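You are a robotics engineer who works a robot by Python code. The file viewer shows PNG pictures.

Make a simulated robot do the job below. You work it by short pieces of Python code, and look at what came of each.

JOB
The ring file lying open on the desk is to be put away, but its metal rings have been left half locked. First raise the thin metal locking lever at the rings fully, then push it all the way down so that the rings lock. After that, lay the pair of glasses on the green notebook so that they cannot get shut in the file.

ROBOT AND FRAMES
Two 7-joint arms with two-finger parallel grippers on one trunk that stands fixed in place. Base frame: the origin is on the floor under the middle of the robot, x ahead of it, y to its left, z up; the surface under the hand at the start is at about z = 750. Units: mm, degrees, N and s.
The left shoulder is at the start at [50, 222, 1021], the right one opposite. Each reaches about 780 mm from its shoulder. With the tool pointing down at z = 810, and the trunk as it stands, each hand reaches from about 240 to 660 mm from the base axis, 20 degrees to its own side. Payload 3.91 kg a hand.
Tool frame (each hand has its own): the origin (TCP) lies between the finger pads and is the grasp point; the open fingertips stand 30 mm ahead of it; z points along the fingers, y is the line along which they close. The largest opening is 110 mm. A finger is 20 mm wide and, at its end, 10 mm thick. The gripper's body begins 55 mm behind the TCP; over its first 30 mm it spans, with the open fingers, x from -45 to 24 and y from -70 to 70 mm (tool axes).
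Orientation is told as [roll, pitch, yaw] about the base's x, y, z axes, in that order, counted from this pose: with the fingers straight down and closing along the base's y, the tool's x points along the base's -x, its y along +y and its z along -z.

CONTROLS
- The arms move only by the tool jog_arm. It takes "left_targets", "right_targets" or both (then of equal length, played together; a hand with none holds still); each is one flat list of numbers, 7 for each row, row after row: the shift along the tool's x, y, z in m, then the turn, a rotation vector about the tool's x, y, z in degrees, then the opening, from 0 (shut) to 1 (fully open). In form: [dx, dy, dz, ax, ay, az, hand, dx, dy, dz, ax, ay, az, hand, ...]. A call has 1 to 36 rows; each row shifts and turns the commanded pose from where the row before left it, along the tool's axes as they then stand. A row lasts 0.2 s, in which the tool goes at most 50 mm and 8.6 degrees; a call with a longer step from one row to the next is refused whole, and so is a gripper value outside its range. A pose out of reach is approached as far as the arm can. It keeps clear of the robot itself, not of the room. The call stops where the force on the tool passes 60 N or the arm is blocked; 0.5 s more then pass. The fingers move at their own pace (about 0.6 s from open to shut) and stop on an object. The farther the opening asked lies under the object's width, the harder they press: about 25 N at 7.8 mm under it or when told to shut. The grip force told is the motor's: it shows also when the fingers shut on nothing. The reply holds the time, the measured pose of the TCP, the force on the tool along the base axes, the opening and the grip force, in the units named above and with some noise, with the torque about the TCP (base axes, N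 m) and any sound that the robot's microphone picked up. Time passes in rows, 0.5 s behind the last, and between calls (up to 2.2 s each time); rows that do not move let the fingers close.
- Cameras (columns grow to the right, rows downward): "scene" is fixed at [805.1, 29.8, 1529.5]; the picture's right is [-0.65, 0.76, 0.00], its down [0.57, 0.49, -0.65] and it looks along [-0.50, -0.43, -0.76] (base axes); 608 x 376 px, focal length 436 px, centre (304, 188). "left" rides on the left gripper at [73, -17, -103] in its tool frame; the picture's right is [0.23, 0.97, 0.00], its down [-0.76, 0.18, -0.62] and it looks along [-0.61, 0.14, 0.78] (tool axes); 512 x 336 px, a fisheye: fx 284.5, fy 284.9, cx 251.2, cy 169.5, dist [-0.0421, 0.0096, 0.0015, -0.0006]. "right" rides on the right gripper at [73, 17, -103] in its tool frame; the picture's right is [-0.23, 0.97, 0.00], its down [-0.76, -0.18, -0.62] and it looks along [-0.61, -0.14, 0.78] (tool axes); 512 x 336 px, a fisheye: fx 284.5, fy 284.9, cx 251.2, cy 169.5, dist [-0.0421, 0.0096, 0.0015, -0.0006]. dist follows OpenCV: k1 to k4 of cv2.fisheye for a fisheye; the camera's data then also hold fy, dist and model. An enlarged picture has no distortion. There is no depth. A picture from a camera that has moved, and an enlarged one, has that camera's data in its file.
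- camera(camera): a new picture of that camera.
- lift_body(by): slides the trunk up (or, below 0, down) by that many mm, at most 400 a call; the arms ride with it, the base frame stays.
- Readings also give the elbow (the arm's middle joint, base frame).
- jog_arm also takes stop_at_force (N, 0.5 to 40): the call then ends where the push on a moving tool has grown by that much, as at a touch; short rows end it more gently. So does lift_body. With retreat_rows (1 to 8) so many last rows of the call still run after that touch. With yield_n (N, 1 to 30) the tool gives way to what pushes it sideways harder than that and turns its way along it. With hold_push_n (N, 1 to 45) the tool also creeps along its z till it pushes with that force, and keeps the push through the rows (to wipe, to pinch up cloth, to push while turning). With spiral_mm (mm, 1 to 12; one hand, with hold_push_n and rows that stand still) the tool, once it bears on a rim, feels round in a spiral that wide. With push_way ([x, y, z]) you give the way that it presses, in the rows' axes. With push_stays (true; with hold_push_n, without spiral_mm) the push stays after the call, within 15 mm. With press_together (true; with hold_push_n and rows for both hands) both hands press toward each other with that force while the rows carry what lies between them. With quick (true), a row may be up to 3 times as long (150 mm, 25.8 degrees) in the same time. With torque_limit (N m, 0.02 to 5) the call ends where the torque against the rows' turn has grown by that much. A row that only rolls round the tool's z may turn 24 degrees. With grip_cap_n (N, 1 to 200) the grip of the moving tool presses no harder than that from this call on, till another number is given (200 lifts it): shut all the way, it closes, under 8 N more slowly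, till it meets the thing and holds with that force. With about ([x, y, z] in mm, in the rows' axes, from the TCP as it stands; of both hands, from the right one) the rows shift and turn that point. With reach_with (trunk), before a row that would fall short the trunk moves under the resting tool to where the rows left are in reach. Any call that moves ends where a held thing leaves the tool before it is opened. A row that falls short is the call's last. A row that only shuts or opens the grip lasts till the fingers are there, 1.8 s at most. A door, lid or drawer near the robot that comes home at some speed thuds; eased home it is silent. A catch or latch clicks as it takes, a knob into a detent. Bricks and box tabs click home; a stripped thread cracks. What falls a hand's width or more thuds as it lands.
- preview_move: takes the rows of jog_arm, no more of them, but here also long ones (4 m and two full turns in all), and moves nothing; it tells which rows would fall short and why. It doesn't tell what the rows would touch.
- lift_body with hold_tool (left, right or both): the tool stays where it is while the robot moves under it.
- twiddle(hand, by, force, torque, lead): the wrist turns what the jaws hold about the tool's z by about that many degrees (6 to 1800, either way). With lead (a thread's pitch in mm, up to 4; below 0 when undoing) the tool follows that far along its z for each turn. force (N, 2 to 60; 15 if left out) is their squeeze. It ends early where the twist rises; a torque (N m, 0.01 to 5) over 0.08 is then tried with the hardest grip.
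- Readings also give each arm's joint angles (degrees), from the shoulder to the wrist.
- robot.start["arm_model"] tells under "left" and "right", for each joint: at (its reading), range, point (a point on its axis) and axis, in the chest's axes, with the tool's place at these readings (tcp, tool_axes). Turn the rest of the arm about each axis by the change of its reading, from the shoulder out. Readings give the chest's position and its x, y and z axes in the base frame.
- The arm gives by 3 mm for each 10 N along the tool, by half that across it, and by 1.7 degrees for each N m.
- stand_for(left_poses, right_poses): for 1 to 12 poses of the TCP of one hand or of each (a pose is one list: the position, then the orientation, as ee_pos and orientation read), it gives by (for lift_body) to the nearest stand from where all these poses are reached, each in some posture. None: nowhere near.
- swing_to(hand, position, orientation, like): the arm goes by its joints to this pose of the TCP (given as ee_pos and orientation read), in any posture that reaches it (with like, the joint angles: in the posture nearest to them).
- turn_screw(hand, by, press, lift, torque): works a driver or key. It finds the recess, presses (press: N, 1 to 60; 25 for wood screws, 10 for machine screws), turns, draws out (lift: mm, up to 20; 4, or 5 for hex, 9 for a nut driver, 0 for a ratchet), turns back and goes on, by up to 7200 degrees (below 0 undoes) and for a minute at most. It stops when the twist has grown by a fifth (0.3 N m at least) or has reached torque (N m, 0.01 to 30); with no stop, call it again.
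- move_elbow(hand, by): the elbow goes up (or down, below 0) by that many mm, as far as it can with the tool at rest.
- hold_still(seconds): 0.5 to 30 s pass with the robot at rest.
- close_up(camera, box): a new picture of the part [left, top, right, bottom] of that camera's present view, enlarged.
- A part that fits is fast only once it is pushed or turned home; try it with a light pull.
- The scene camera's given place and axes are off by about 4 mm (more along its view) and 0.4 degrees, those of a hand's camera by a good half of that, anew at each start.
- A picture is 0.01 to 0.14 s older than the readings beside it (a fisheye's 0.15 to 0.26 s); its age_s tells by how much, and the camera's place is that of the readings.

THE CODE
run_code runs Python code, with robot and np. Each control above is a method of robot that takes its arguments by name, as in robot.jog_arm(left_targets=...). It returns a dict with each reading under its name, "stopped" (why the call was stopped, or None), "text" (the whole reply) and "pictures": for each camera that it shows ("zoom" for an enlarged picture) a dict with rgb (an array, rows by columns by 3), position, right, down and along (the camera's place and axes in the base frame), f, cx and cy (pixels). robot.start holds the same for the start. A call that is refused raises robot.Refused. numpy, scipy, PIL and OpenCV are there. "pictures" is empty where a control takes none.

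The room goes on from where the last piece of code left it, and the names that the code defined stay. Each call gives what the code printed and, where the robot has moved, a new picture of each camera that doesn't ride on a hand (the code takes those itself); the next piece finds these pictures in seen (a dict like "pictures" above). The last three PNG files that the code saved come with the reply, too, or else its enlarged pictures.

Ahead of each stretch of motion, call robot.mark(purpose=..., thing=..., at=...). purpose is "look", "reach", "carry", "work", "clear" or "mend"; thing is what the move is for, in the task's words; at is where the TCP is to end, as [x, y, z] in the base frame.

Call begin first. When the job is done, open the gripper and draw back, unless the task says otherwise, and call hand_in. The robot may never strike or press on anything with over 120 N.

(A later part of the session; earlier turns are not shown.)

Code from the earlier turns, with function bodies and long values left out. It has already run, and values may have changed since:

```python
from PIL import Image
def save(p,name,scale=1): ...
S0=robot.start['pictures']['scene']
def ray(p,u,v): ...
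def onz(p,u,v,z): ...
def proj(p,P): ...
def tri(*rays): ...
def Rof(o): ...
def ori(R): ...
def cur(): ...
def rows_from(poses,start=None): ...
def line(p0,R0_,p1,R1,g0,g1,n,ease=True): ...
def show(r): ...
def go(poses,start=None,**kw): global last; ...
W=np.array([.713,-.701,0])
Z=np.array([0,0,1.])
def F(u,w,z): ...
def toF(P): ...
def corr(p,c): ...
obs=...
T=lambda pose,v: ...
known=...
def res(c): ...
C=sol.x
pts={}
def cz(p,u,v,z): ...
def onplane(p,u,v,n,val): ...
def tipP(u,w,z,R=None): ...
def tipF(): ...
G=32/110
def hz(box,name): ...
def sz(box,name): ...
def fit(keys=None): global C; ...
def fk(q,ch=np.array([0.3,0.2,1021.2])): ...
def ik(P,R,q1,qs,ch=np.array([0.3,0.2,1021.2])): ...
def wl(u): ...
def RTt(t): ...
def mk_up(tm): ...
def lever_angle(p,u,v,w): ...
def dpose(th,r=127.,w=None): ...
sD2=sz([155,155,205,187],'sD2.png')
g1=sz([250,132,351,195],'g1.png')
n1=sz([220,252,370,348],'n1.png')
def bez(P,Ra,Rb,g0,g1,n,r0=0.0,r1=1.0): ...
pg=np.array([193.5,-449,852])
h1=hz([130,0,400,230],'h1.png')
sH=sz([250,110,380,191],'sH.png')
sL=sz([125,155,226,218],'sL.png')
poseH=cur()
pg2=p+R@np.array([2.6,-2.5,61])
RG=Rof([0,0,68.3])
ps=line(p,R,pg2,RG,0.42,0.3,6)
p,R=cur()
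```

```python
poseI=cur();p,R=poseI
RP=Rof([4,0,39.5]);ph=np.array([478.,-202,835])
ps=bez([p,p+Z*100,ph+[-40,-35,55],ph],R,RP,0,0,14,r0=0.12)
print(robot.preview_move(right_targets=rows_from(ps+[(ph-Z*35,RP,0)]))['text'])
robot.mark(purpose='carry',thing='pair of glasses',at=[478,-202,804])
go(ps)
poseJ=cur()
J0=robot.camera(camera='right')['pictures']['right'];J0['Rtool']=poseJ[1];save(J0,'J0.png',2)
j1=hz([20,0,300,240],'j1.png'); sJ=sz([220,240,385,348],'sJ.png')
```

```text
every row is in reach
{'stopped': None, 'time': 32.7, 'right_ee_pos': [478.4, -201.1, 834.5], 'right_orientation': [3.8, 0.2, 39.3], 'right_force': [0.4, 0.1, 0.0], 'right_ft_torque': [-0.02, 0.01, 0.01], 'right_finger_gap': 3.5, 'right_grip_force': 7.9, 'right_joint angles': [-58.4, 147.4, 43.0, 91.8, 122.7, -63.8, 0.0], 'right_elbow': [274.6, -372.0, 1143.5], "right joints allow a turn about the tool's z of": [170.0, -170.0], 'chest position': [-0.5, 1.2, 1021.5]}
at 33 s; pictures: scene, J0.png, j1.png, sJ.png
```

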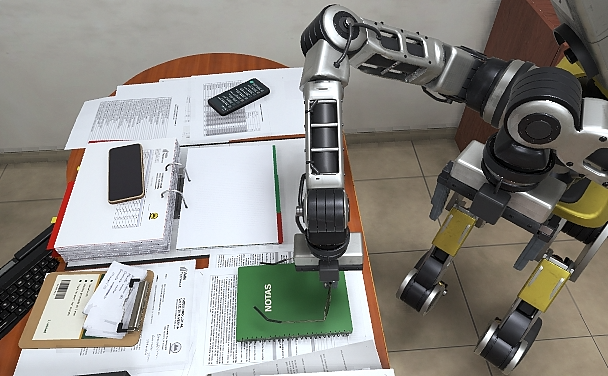

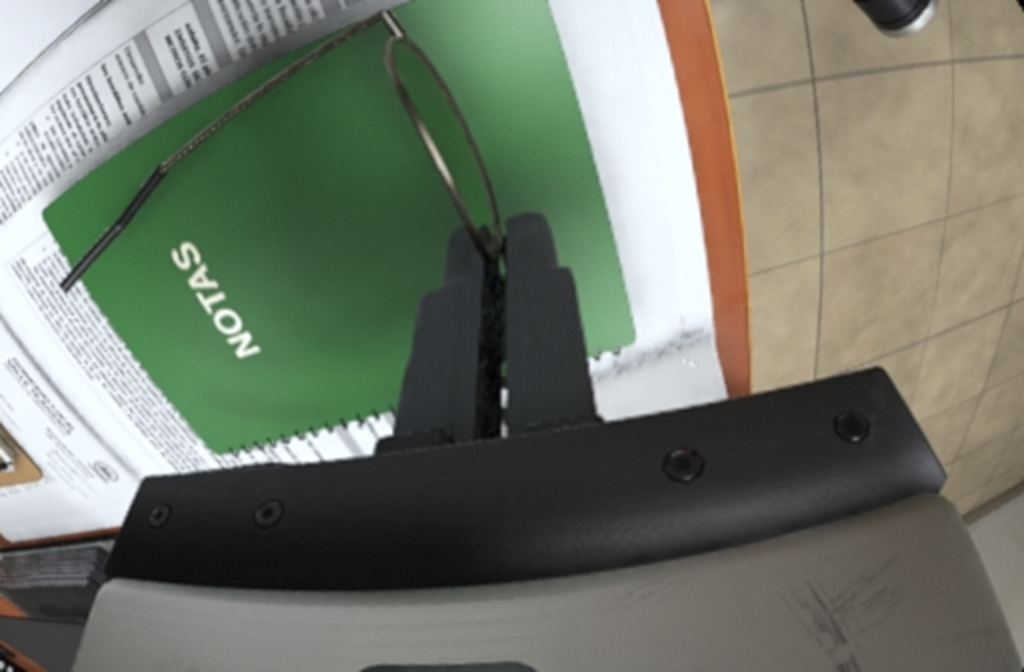

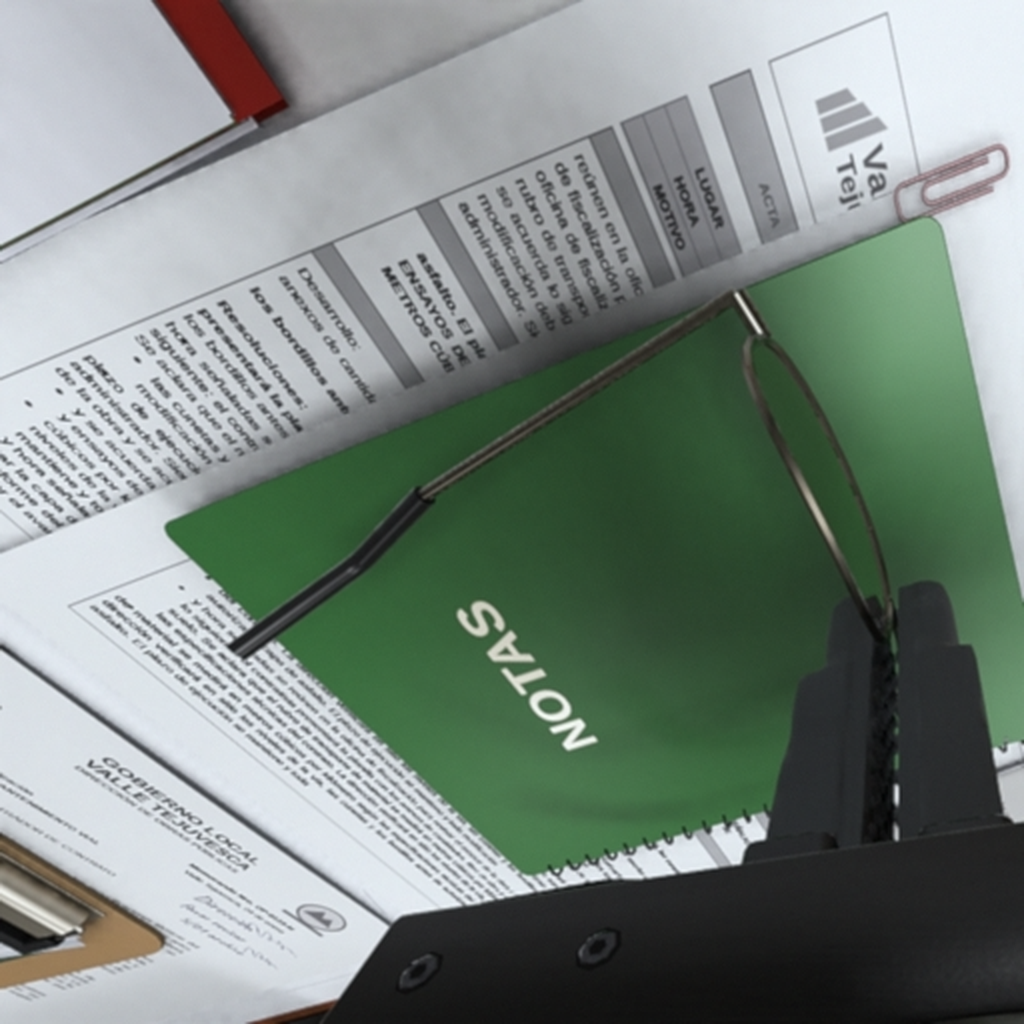

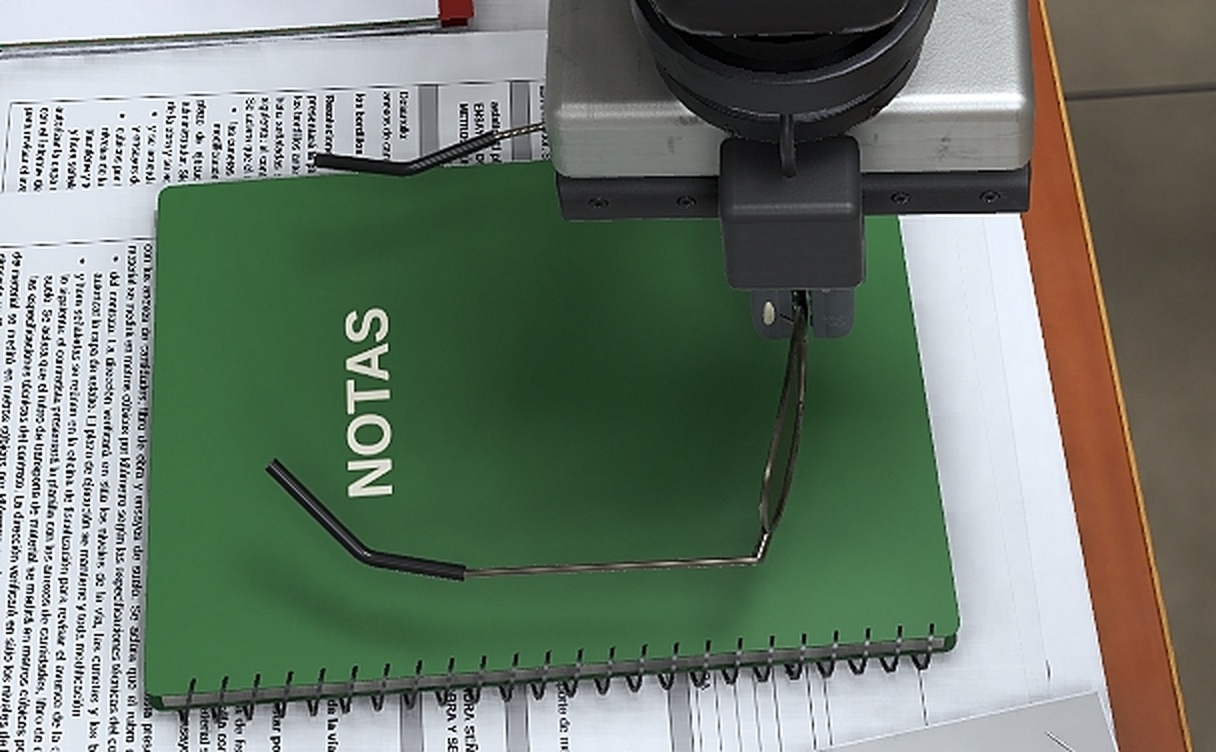

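```python
obs.update({'nc1':[(n1,161,116),(j1,160,524)],'nc2':[(n1,983,61),(j1,939,212)],'nc4':[(n1,145,689),(j1,524,880)],'nN':[(n1,375,465),(j1,572,752)],'nN2':[(n1,424,463),(j1,597,741)],'clip':[(n1,1044,64),(j1,1007,158)],
'Jtip':[(sJ,315,160),(j1,235,651)],'Jbend':[(sJ,408,168),(j1,354,568)],'Jsl':[(sJ,496,137),(j1,424,494)]})
fit(['nc1','nc2','nc4','nN','nN2','clip','Jtip','Jbend','Jsl','cover'])
e1=pts['nc1']-pts['nc2'];e1/=np.linalg.norm(e1);e2_=np.cross(Z,e1)
NB=lambda P:np.array([(P-pts['nc2'])@e1,(P-pts['nc2'])@e2_,P[2]])
zb=pts['Jbend'][2]
print('c4',NB(pts['nc4']),'bend1',NB(pts['Jbend']),'tip',NB(pts['Jtip']),'tcp',NB(poseJ[0]))
print('bend2',NB(onz(corr(sJ,C),364/2,558/2,zb)),'h2',NB(onz(corr(sJ,C),758/2,560/2,807)),'h1',NB(onz(corr(j1,C),736/2,294/2,807)))
```

```text
[-0.5, -6.43, -6.32, -0.43, 0.05, 0.09, -1.34, -0.32, 0.8, 0.48, 0.66, -0.24] 104.46337745942773
cover [ 124.2 -490.2  751.3] [ 219.  -333.4  751.3] [0.9, 0.9]
nc1 [ 549.8 -374.3  764. ] [-162.  -111.2  764. ] [1.3, 1.3]
nc2 [ 405.4 -224.2  772.7] [-167.8 -319.4  772.7] [0.7, 0.7]
nc4 [ 654.9 -270.   765.4] [-310.1 -109.3  765.4] [0.3, 0.3]
nN [ 582.5 -266.3  766.3] [-261.9 -163.5  766.3] [1.0, 1.0]
nN2 [ 574.6 -259.1  765.9] [-261.5 -174.3  765.9] [0.1, 0.1]
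clip [ 390.7 -215.   762.6] [-164.1 -336.3  762.6] [0.8, 0.8]
Jtip [ 533.8 -322.4  816.5] [-187.8 -158.9  816.5] [0.3, 0.3]
Jbend [ 514.  -308.3  803.3] [-184.  -183.   803.3] [0.7, 0.7]
Jsl [ 491.3 -296.5  803.6] [-176.5 -207.5  803.6] [0.7, 0.7]
c4 [206.1 147.9 765.4] bend1 [134.5  19.9 803.3] tip [157.9  24.4 816.5] tcp [ 31.4  68.6 834.5]
bend2 [146.  131.7 803.3] h2 [ 48.4 139.5 807. ] h1 [ 38.2  -0.1 807. ]
at 33 s; pictures: none, as the robot has not moved
```

```python
p,R=cur();RP=Rof([5.5,0,39.5])
q=p+8*np.r_[e1[:2],0]+3.0*np.r_[e2_[:2],0]
q1=q.copy();q1[2]=812
ps=line(p,R,q1,RP,0,0,5,ease=False)+[(q1-Z*1.5*i,RP,0) for i in range(1,10)]
robot.mark(purpose='carry',thing='pair of glasses',at=[float(q[0]),float(q[1]),804])
go(ps,stop_at_force=2.0)
k1=hz([20,0,300,240],'k1.png'); sK=sz([220,240,385,348],'sK.png')
```

```text
{'stopped': "stopped in row 12 (right hand): the force on the tool changed by as much as was asked; the commanded pose now lies on the row's line, as far along as the tool got", 'time': 35.5, 'right_ee_pos': [485.0, -205.2, 803.3], 'right_orientation': [5.3, 0.1, 39.5], 'right_force': [-0.3, 0.3, -0.1], 'right_ft_torque': [0.05, 0.02, 0.01], 'right_finger_gap': 3.5, 'right_grip_force': 8.3, 'right_joint angles': [-64.4, 146.8, 44.8, 88.3, 121.2, -62.7, -1.9], 'right_elbow': [287.0, -372.7, 1119.6], "right joints allow a turn about the tool's z of": [170.0, -170.0], 'chest position': [-0.5, 1.2, 1022.0]}
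  > stopped in row 12 (right hand): the force on the tool changed by as much as was asked; the commanded pose now lies on the row's line, as far along as the tool got
at 36 s; pictures: scene, k1.png, sK.png
```

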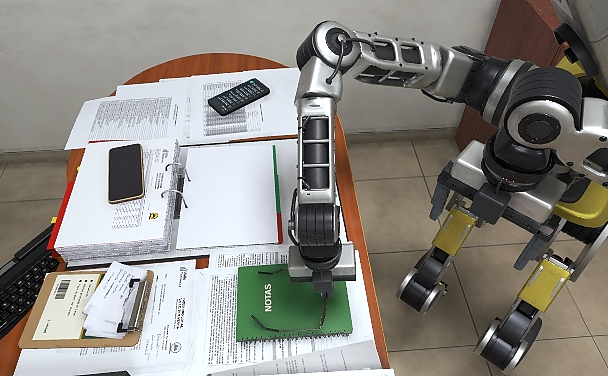

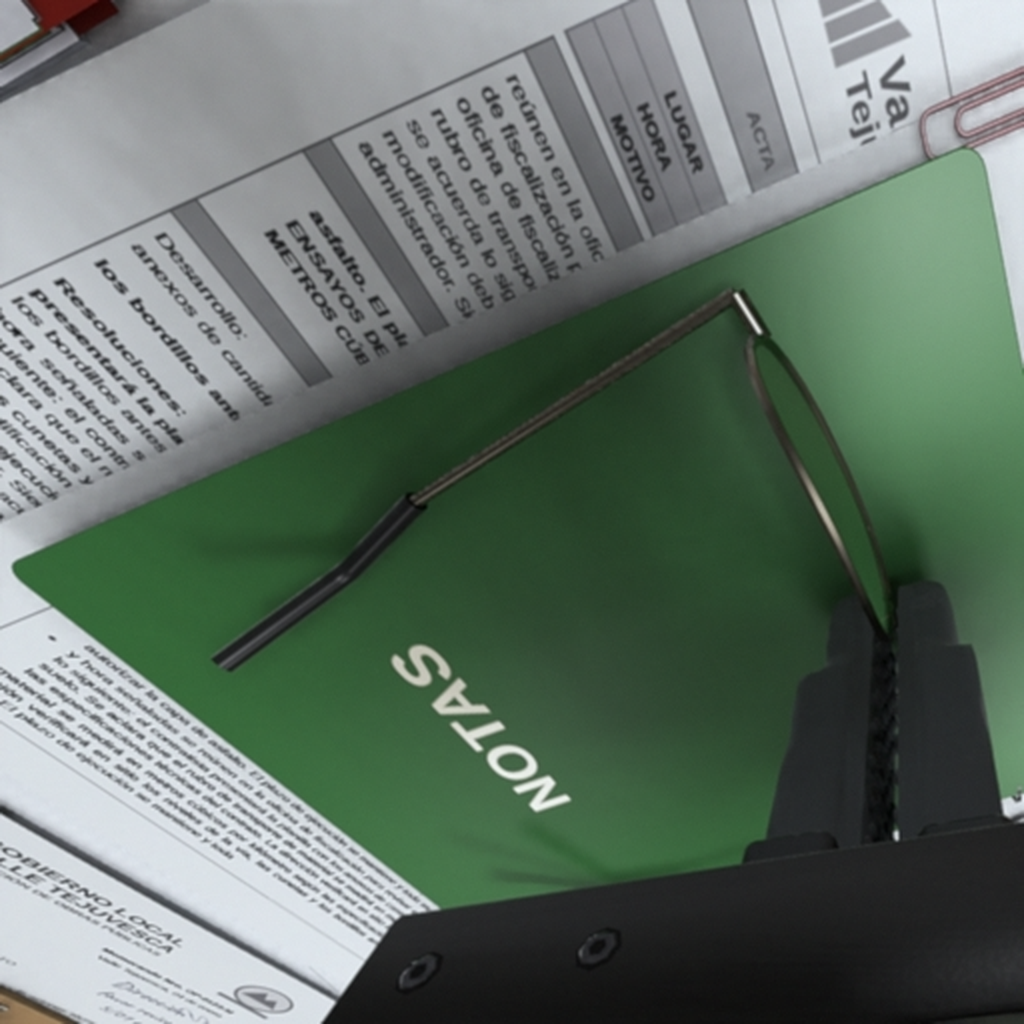

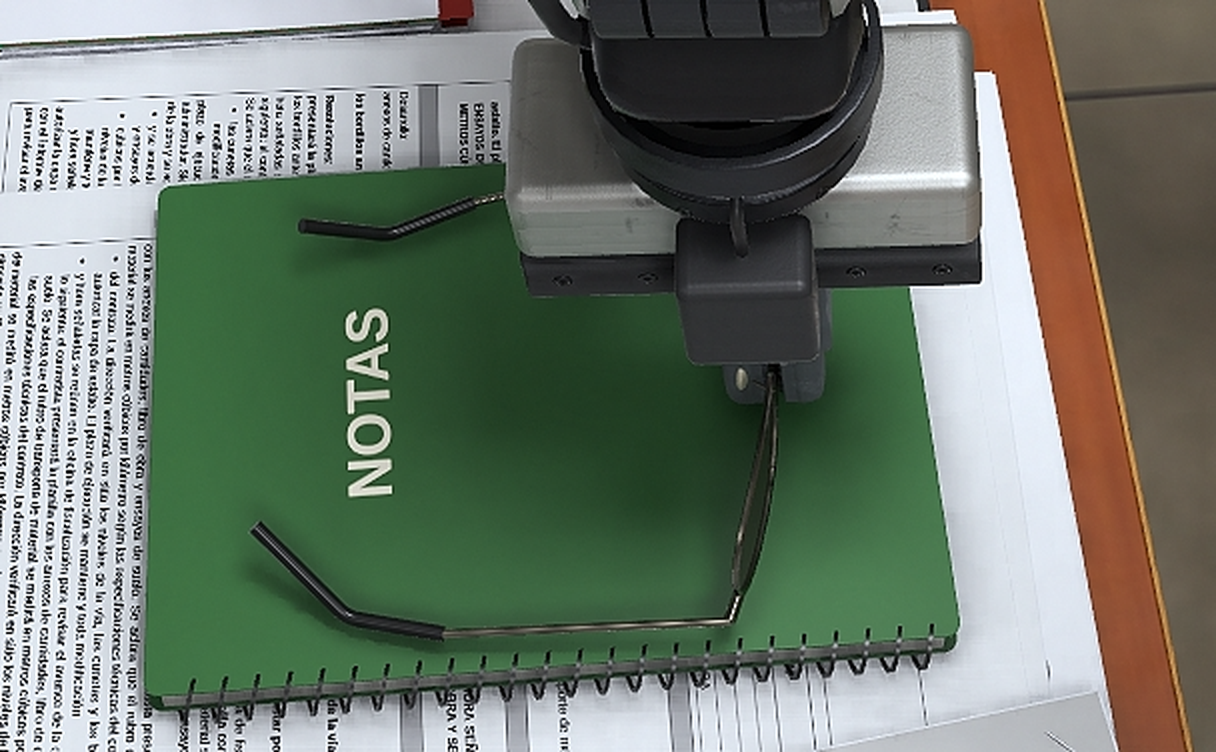

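```python
p,R=cur();pe=np.array([420.,-260,935])
ps=[(p,R,0.35)]+bez([p,p+Z*95,pe],R,R,0.35,1.0,7,r0=0.3)
print(robot.preview_move(right_targets=rows_from(ps))['text'])
if 'every row' in robot.preview_move(right_targets=rows_from(ps))['text']:
    robot.mark(purpose='clear',thing='pair of glasses',at=pe.tolist())
    go(ps)
    sM=sz([220,240,385,348],'sM.png'); sN=sz([125,155,226,218],'sN.png')
    S1=robot.camera(camera='scene')['pictures']['scene']
    Image.fromarray(np.vstack([S0['rgb'][40:,:400],S1['rgb'][40:,:400]]).astype(np.uint8)).resize((800,1344),Image.LANCZOS).save('cmp.png')
```

```text
every row is in reach
{'stopped': None, 'time': 37.8, 'right_ee_pos': [419.0, -261.2, 935.3], 'right_orientation': [5.4, 0.0, 39.5], 'right_force': [-0.2, 0.0, 0.7], 'right_ft_torque': [-0.04, 0.01, 0.02], 'right_finger_gap': 110.3, 'right_grip_force': 0.2, 'right_joint angles': [-41.2, 131.0, 44.2, 102.5, 123.9, -79.7, -2.2], 'right_elbow': [193.9, -438.2, 1167.9], "right joints allow a turn about the tool's z of": [180.0, -170.0], 'chest position': [-0.5, 1.2, 1022.0]}
at 38 s; pictures: scene, sM.png, sN.png, cmp.png
```

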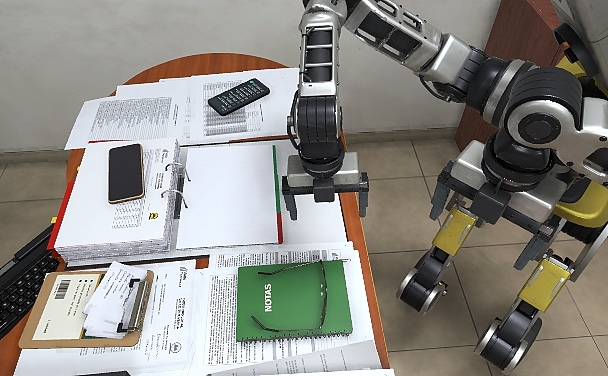

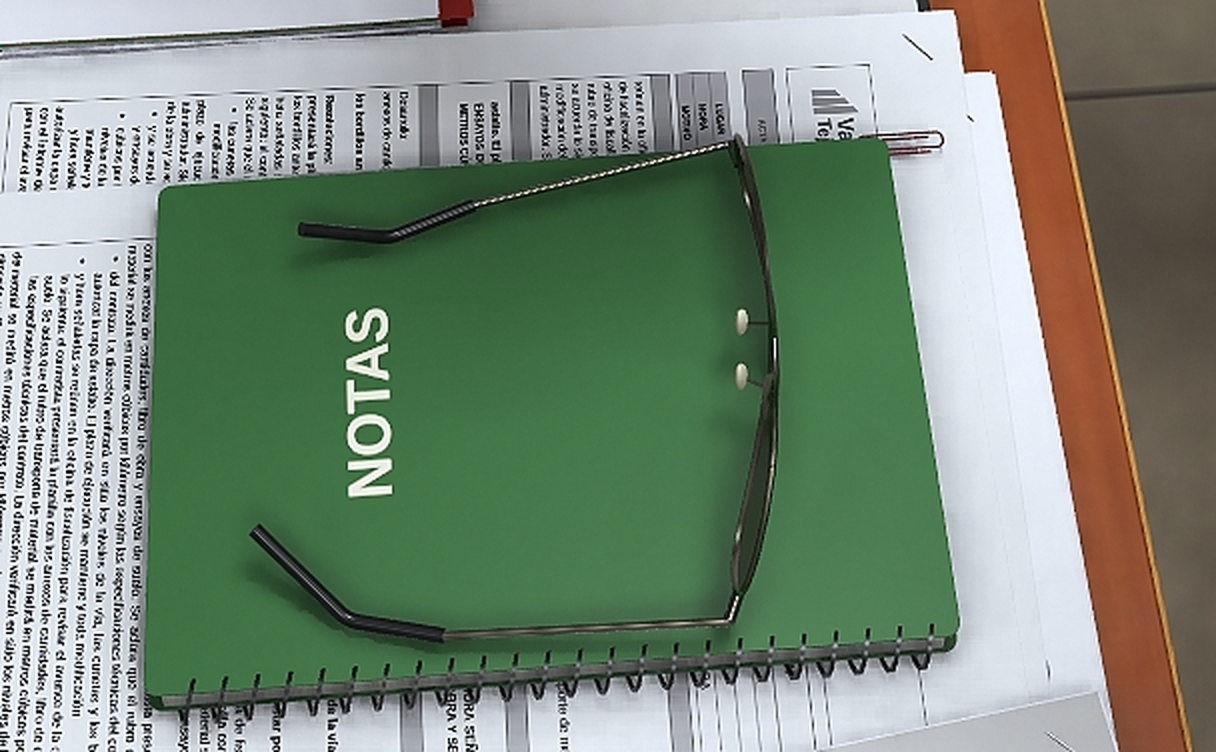

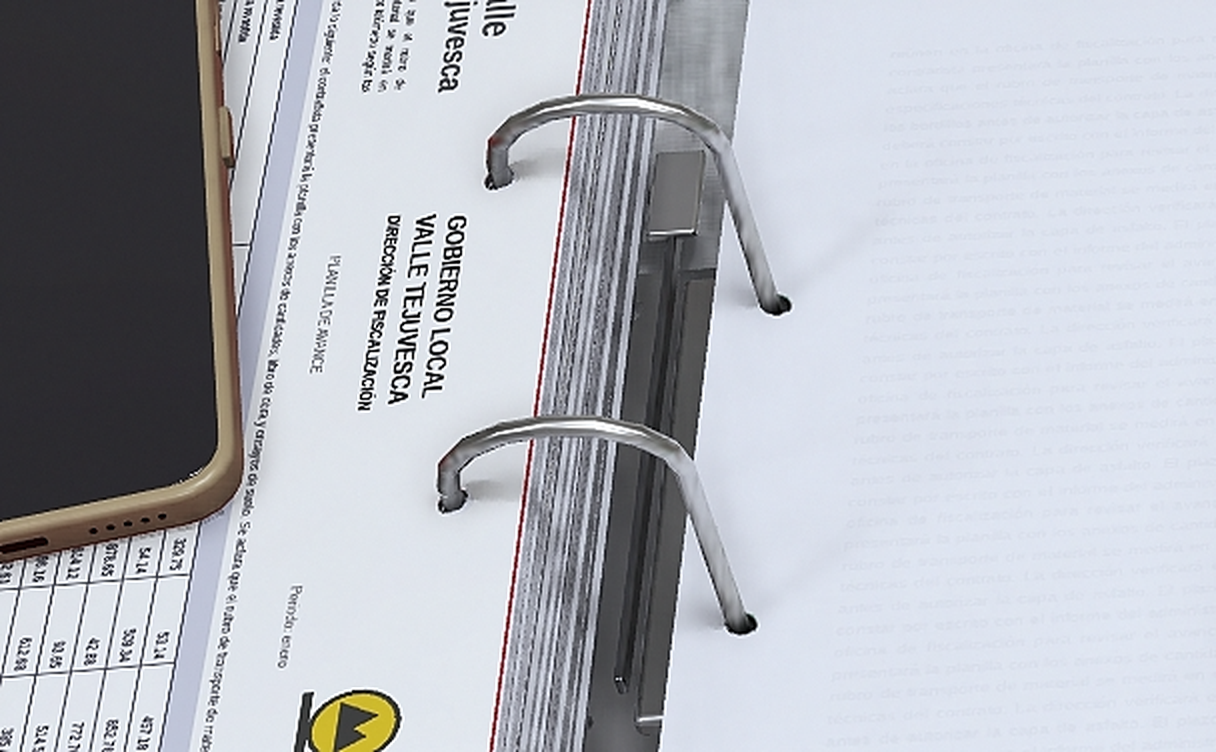

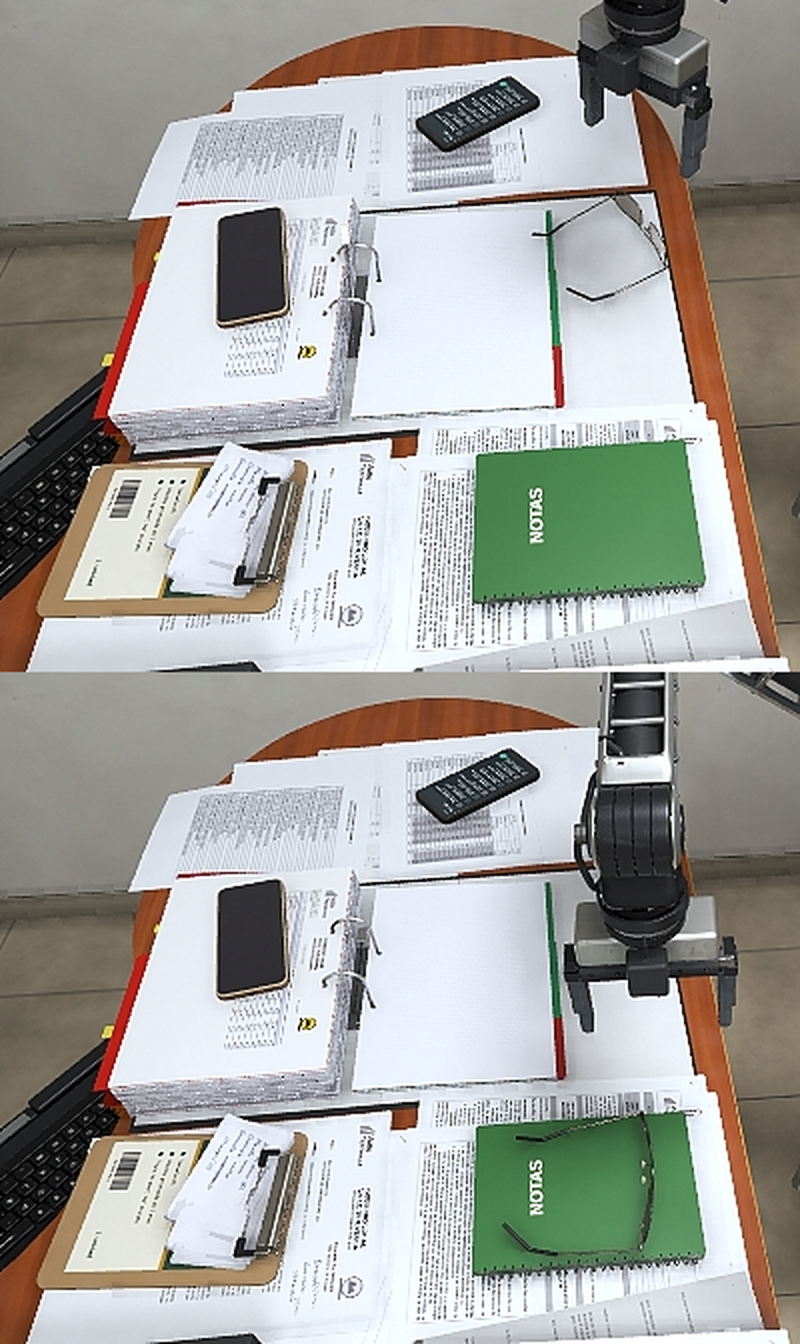

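Request:
hand_in()

```text
Handed in.
```

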